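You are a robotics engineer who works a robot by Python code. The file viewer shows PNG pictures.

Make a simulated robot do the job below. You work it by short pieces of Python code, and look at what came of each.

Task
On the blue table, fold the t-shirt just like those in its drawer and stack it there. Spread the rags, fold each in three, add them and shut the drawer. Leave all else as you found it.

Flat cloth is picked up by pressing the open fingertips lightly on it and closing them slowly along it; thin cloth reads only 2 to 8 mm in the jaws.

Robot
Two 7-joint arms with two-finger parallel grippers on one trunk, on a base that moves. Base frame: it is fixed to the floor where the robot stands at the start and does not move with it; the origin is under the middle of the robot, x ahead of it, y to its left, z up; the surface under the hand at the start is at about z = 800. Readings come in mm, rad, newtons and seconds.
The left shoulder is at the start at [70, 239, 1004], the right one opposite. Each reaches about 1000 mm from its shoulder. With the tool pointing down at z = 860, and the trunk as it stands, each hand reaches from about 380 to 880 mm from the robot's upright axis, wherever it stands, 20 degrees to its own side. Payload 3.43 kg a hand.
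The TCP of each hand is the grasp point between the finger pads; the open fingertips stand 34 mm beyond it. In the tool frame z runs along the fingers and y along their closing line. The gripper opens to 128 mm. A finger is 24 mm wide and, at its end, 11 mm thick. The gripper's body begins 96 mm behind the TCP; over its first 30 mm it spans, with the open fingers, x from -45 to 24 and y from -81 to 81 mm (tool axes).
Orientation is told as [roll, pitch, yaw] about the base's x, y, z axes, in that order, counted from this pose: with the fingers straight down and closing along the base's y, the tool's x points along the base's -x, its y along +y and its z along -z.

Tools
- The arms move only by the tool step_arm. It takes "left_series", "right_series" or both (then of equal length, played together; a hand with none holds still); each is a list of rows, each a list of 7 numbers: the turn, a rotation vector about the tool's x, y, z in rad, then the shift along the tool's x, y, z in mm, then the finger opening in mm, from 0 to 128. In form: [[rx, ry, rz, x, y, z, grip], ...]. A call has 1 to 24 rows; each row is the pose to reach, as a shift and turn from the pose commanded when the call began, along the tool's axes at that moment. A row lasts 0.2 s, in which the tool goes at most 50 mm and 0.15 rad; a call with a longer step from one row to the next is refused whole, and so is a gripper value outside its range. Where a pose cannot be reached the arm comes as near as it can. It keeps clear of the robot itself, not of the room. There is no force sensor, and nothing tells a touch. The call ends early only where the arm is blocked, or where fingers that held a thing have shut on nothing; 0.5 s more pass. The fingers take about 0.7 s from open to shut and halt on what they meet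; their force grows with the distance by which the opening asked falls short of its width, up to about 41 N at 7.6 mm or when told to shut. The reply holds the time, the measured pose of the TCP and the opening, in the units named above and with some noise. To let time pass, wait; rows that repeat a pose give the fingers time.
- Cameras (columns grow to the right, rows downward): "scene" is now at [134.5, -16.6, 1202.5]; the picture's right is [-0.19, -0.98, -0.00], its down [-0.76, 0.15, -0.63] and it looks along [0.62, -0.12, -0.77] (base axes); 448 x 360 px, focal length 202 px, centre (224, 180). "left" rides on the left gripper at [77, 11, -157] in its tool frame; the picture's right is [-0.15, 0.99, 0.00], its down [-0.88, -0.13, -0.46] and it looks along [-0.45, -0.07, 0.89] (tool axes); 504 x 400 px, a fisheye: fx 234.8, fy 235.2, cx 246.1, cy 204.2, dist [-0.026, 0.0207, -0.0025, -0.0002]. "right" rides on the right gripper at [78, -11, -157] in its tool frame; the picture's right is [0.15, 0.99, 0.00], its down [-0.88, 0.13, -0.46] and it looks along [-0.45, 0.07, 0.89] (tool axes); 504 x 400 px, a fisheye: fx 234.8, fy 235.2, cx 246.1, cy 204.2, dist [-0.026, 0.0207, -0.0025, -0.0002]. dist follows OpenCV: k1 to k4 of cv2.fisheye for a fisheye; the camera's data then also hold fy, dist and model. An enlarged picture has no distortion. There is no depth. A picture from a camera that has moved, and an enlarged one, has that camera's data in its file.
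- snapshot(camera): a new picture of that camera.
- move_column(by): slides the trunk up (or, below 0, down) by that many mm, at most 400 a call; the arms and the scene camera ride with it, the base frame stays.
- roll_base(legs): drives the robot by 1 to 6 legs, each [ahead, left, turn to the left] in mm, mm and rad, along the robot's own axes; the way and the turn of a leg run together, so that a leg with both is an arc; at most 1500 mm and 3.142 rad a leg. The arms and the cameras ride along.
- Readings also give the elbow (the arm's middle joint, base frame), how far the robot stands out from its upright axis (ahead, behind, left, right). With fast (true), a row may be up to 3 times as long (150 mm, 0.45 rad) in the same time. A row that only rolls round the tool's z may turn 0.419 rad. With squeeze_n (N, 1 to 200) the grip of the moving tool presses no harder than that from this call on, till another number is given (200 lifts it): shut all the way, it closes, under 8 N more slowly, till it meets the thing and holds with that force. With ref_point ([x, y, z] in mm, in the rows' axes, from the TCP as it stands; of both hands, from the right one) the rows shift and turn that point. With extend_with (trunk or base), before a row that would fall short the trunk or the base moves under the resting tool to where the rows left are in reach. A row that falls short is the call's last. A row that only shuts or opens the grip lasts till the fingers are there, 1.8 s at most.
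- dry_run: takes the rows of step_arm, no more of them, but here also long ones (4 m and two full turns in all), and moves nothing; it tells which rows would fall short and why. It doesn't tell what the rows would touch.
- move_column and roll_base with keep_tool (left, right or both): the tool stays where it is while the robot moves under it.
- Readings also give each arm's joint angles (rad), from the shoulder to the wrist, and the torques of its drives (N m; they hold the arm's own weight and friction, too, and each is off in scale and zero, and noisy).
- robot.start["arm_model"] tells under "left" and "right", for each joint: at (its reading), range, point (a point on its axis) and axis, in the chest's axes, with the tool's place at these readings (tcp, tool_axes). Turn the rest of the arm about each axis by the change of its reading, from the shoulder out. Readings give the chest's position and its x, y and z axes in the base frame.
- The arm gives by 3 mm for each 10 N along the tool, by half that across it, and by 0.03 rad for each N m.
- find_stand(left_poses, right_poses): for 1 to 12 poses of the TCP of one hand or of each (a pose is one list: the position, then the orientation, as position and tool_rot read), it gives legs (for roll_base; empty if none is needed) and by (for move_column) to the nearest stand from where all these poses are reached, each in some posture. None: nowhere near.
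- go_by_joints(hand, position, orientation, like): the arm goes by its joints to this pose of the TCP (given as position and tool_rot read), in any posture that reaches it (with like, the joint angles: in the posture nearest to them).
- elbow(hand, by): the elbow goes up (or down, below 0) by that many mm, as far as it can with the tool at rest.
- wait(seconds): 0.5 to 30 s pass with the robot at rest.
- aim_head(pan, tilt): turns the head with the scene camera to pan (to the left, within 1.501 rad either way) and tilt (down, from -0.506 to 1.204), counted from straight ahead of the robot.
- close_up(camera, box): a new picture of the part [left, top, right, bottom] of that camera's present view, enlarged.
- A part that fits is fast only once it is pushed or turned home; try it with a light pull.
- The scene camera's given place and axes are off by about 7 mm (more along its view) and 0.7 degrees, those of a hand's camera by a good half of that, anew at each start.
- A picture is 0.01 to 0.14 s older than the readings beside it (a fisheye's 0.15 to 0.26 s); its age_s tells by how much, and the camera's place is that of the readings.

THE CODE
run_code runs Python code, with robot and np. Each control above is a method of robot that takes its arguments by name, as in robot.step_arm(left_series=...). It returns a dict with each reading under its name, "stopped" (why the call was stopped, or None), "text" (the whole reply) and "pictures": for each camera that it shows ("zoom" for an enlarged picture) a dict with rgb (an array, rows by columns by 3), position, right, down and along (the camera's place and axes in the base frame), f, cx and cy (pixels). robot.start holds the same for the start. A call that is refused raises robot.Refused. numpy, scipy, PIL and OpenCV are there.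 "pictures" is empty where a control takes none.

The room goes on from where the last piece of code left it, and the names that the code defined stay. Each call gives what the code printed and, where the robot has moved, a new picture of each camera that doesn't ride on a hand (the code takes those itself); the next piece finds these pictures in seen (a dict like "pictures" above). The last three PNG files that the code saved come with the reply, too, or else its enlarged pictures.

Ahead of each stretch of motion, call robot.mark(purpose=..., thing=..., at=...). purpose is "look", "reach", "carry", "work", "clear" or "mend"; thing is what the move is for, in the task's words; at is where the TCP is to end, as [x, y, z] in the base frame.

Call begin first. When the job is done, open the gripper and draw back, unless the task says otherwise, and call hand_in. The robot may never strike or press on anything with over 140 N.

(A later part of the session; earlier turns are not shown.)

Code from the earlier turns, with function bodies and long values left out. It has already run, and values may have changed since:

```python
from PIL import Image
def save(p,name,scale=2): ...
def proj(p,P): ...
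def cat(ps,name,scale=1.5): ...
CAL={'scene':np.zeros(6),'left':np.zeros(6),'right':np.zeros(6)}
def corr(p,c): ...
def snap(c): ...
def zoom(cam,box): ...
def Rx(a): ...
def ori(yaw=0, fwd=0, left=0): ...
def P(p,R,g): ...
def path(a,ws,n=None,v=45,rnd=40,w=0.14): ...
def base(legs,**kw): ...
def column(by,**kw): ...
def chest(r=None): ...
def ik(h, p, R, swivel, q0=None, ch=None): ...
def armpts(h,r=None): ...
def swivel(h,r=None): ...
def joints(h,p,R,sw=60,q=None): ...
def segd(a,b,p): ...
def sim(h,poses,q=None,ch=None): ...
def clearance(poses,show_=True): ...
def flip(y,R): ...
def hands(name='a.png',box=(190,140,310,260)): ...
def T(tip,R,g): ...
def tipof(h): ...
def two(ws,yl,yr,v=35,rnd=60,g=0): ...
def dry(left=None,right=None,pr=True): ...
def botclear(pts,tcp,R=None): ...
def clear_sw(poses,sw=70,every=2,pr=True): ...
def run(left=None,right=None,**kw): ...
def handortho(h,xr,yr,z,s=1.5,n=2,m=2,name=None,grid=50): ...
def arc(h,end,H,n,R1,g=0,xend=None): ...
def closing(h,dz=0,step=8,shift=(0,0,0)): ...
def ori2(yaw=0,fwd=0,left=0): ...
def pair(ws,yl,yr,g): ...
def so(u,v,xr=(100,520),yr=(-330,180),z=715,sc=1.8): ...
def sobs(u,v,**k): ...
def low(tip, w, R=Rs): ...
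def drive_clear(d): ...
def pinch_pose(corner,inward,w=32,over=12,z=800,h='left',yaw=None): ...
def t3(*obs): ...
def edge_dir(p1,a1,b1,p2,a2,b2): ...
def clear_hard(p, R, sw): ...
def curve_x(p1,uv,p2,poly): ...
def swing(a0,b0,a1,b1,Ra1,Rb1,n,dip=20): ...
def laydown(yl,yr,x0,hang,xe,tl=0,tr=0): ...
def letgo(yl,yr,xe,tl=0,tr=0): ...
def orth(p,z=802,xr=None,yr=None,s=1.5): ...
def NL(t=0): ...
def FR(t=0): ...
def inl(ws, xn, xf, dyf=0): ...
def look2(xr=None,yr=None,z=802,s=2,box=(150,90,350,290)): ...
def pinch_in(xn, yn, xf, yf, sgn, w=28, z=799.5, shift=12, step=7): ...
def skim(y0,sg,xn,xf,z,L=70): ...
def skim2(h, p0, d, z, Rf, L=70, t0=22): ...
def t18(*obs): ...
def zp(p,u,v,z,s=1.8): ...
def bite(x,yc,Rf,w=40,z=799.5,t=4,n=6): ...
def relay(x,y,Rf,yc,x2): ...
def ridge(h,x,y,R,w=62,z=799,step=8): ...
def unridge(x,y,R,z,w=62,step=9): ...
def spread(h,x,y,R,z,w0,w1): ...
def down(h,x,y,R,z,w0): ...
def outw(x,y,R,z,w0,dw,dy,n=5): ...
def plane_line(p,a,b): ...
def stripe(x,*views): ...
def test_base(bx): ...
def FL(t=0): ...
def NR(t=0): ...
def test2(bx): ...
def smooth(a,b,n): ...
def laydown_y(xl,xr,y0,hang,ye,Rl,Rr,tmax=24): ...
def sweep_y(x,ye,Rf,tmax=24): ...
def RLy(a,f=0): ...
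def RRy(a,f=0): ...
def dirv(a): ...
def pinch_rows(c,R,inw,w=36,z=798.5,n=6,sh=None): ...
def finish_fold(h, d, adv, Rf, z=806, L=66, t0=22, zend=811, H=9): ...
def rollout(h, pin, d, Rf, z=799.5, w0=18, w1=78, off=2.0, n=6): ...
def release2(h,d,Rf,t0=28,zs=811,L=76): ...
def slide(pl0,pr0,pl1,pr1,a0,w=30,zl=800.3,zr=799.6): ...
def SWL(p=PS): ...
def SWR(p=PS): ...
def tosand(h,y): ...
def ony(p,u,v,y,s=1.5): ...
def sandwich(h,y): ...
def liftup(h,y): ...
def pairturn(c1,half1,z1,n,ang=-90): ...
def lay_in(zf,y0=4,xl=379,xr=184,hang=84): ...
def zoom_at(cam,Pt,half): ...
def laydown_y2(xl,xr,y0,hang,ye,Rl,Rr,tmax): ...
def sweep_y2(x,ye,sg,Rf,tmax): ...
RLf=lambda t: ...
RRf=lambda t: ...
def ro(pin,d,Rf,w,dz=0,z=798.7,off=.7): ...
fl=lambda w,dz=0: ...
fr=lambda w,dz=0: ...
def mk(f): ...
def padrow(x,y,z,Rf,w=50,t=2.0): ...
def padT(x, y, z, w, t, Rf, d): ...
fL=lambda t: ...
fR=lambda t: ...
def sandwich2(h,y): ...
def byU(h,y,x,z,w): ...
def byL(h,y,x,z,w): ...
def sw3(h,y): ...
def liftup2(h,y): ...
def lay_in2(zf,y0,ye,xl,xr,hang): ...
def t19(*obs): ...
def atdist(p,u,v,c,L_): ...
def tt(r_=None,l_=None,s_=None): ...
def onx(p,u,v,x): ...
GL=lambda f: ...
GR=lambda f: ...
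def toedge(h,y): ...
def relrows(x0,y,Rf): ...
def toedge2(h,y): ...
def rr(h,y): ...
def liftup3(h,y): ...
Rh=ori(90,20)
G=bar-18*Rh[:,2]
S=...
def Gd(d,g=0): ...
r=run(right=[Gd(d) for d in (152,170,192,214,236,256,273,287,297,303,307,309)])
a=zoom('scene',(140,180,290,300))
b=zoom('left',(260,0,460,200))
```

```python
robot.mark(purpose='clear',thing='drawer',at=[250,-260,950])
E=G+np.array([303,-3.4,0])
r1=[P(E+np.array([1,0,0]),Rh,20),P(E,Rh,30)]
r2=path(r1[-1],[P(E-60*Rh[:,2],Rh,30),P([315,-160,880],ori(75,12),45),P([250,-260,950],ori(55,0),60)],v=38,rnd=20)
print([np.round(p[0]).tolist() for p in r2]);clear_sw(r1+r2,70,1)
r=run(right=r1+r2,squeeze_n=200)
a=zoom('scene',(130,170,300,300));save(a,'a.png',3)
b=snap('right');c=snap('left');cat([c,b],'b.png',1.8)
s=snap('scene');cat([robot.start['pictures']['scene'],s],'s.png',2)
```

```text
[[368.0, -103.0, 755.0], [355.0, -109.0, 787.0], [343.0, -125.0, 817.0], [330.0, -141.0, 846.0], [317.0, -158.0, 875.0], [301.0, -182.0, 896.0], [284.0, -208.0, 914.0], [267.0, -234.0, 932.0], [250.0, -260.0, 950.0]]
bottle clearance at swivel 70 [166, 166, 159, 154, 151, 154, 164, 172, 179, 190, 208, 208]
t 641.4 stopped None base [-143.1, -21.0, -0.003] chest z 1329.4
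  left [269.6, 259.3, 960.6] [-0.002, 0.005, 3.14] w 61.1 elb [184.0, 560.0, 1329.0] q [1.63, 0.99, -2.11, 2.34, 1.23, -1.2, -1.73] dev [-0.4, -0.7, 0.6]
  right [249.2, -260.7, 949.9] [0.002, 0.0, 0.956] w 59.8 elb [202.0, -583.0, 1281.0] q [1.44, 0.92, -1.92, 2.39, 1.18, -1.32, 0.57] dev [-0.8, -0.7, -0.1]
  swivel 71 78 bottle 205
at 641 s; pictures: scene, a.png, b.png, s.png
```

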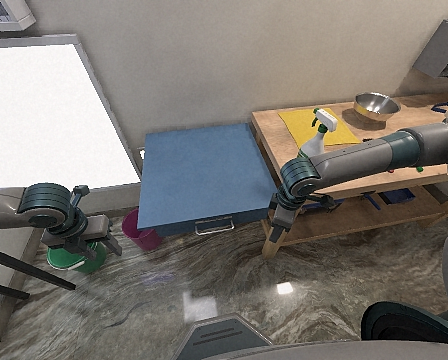

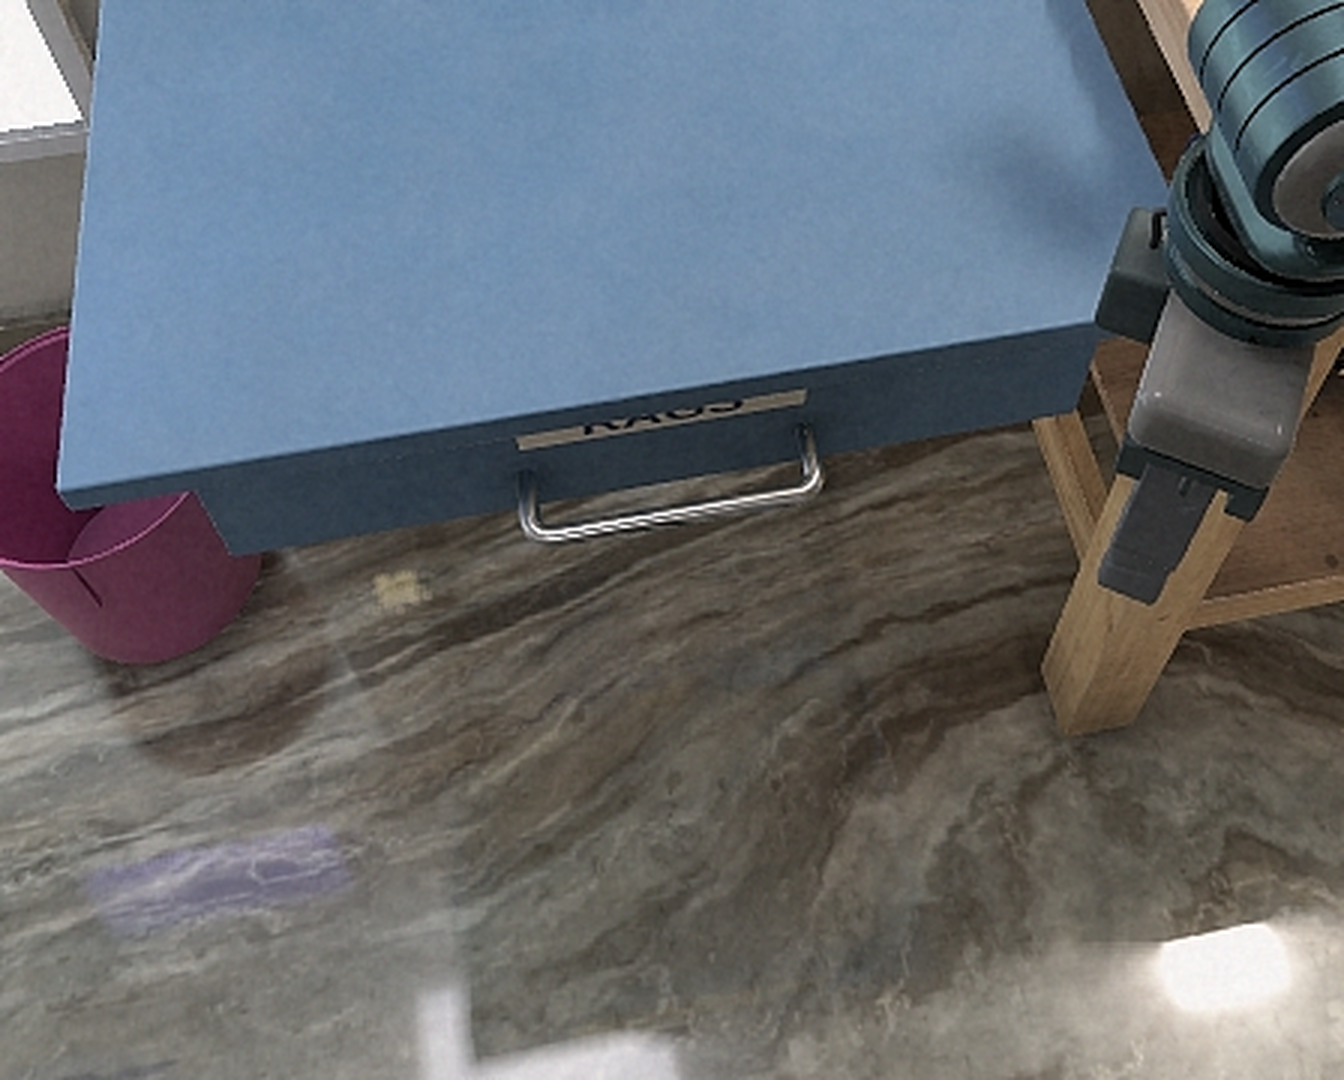

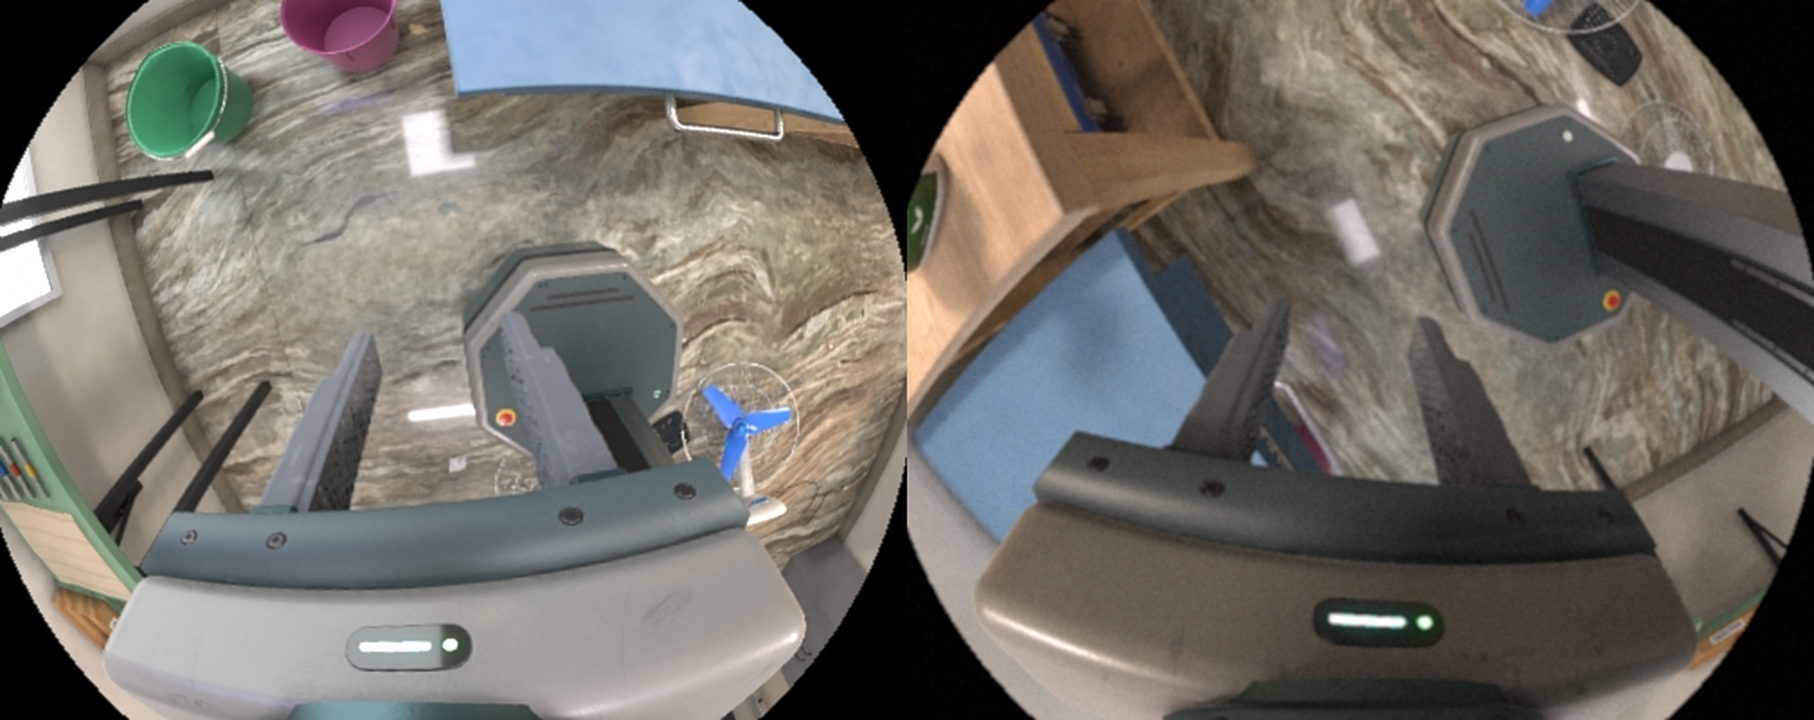

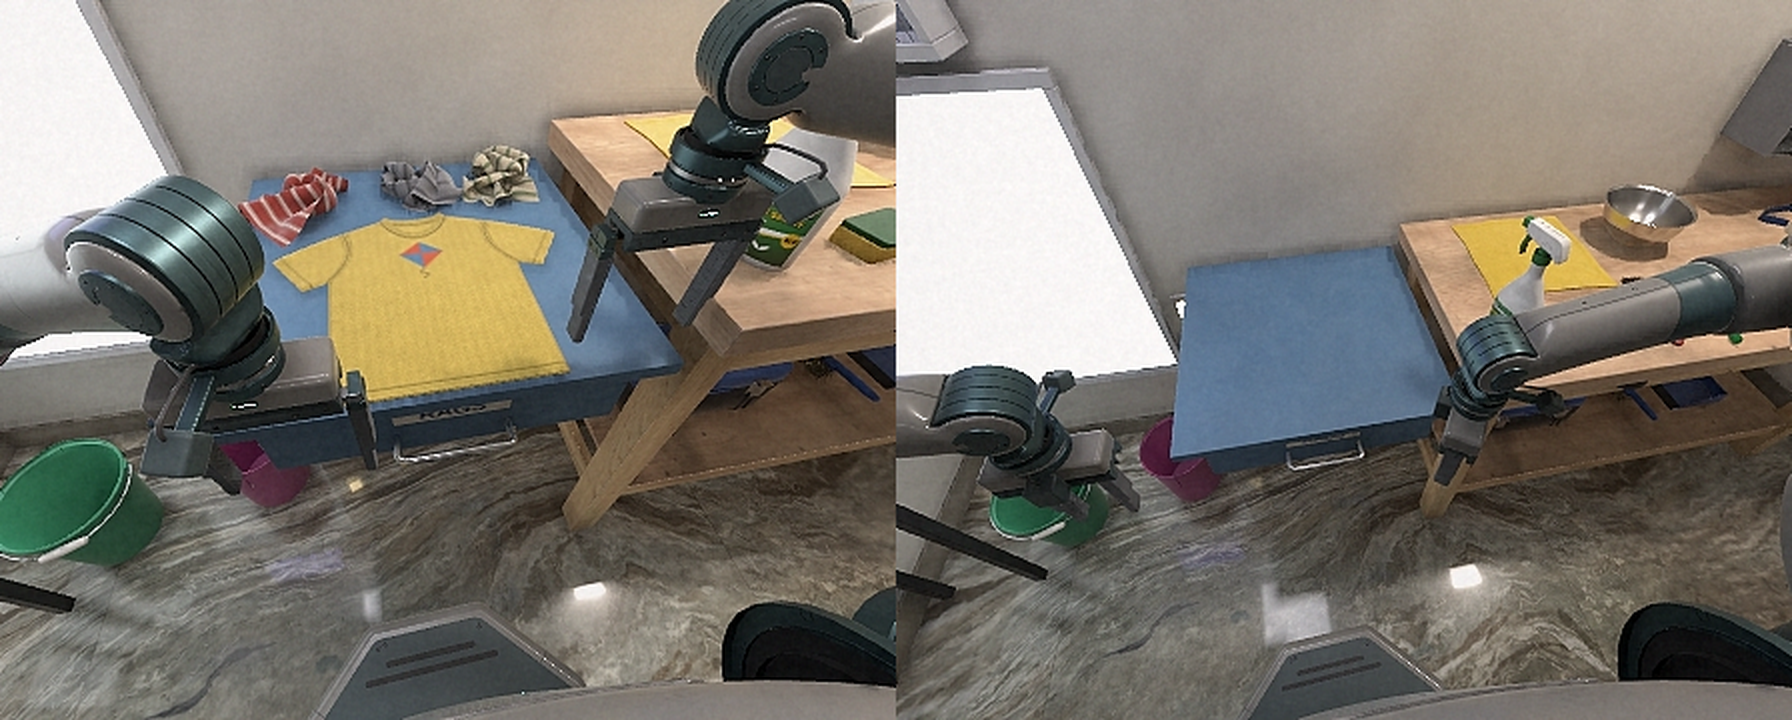

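```python
p0=corr(robot.start['pictures']['scene'],CAL['scene']);p1=zoom('scene',(185,205,245,245));pl=zoom('left',(355,35,455,95))
from PIL import ImageDraw
def mk(p,pts,sc):
    im=Image.fromarray(p['rgb']).resize((int(p['rgb'].shape[1]*sc),int(p['rgb'].shape[0]*sc)),Image.LANCZOS);d=ImageDraw.Draw(im)
    for q,c in pts:
        u,v=(np.array(proj(p,q))+.5)*sc;d.ellipse([u-3,v-3,u+3,v+3],outline=c)
    return np.array(im)
pts=[([387.5,y,704],'red') for y in(-20,-50,-80,-110,-140)]+[([410,y,800],'yellow') for y in(0,-40,-80,-120,-160)]
A=mk(p0,pts,8)[185*8:245*8,185*8:275*8];B=mk(p1,pts,1.6);C=mk(pl,pts,1.4)
cat([A,B,C],'a.png',0.9)
bp=[([515,-503,z],'red') for z in(875,1000,1150)]
A=mk(p0,bp,4)[20*4:170*4,320*4:448*4];pz=zoom('scene',(270,90,370,190));cat([A,mk(pz,bp,1.6)],'b.png',1)
```

```text
at 641 s; pictures: a.png, b.png
```

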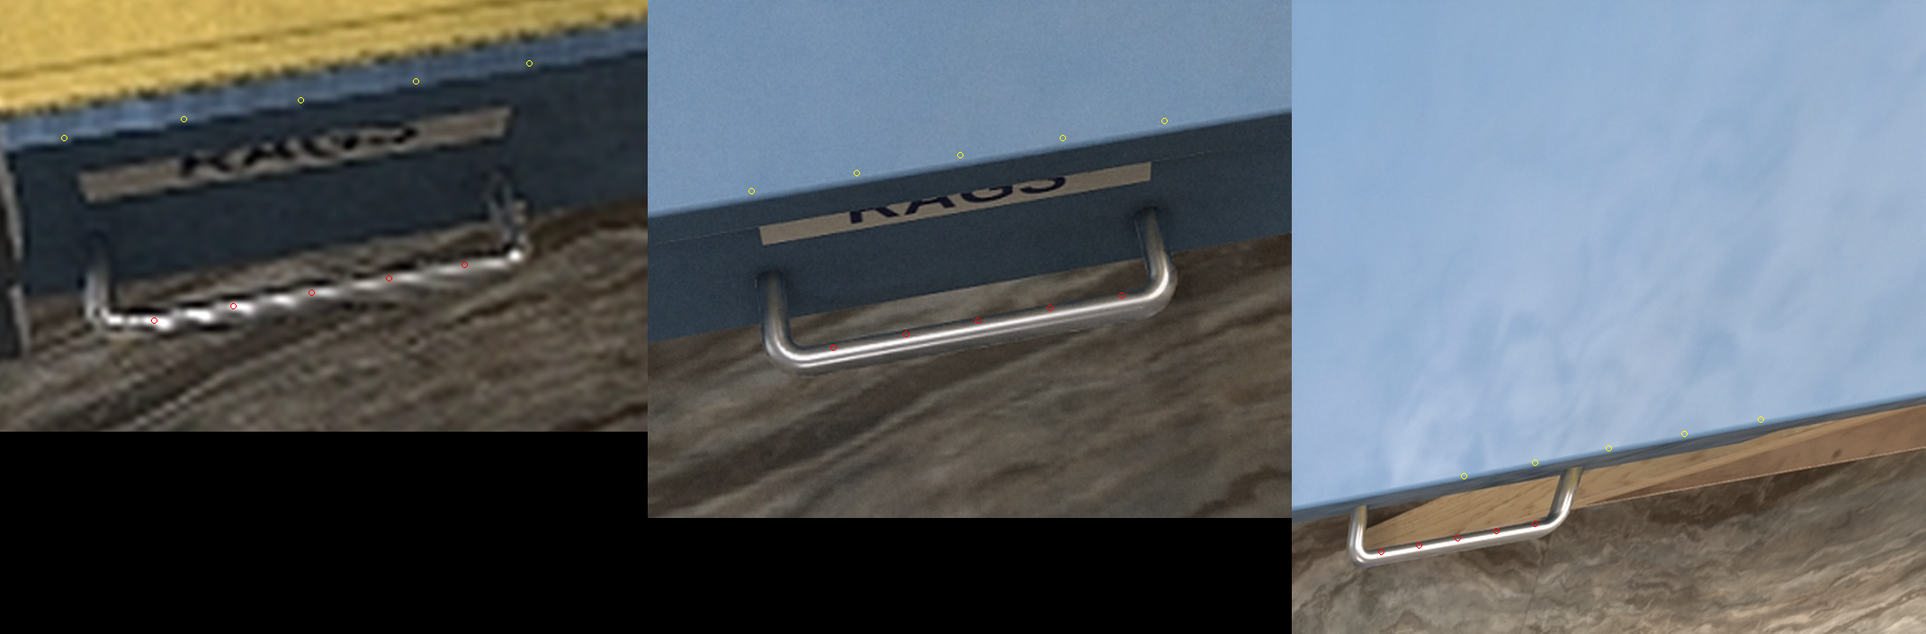

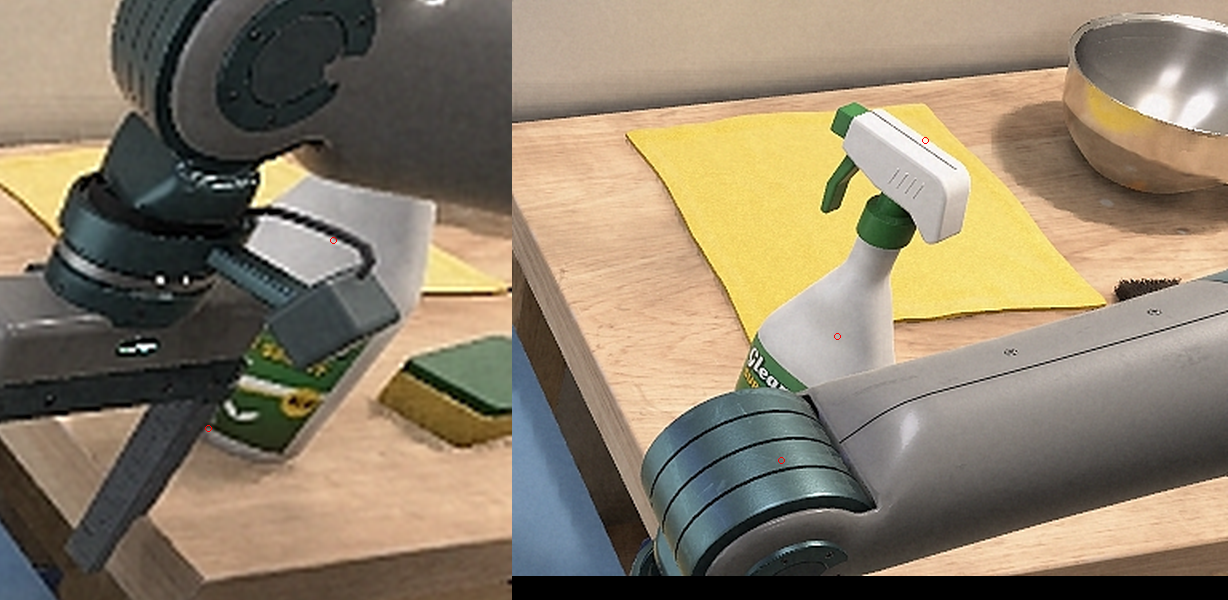

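Request:
hand_in()

```text
Handed in.
```

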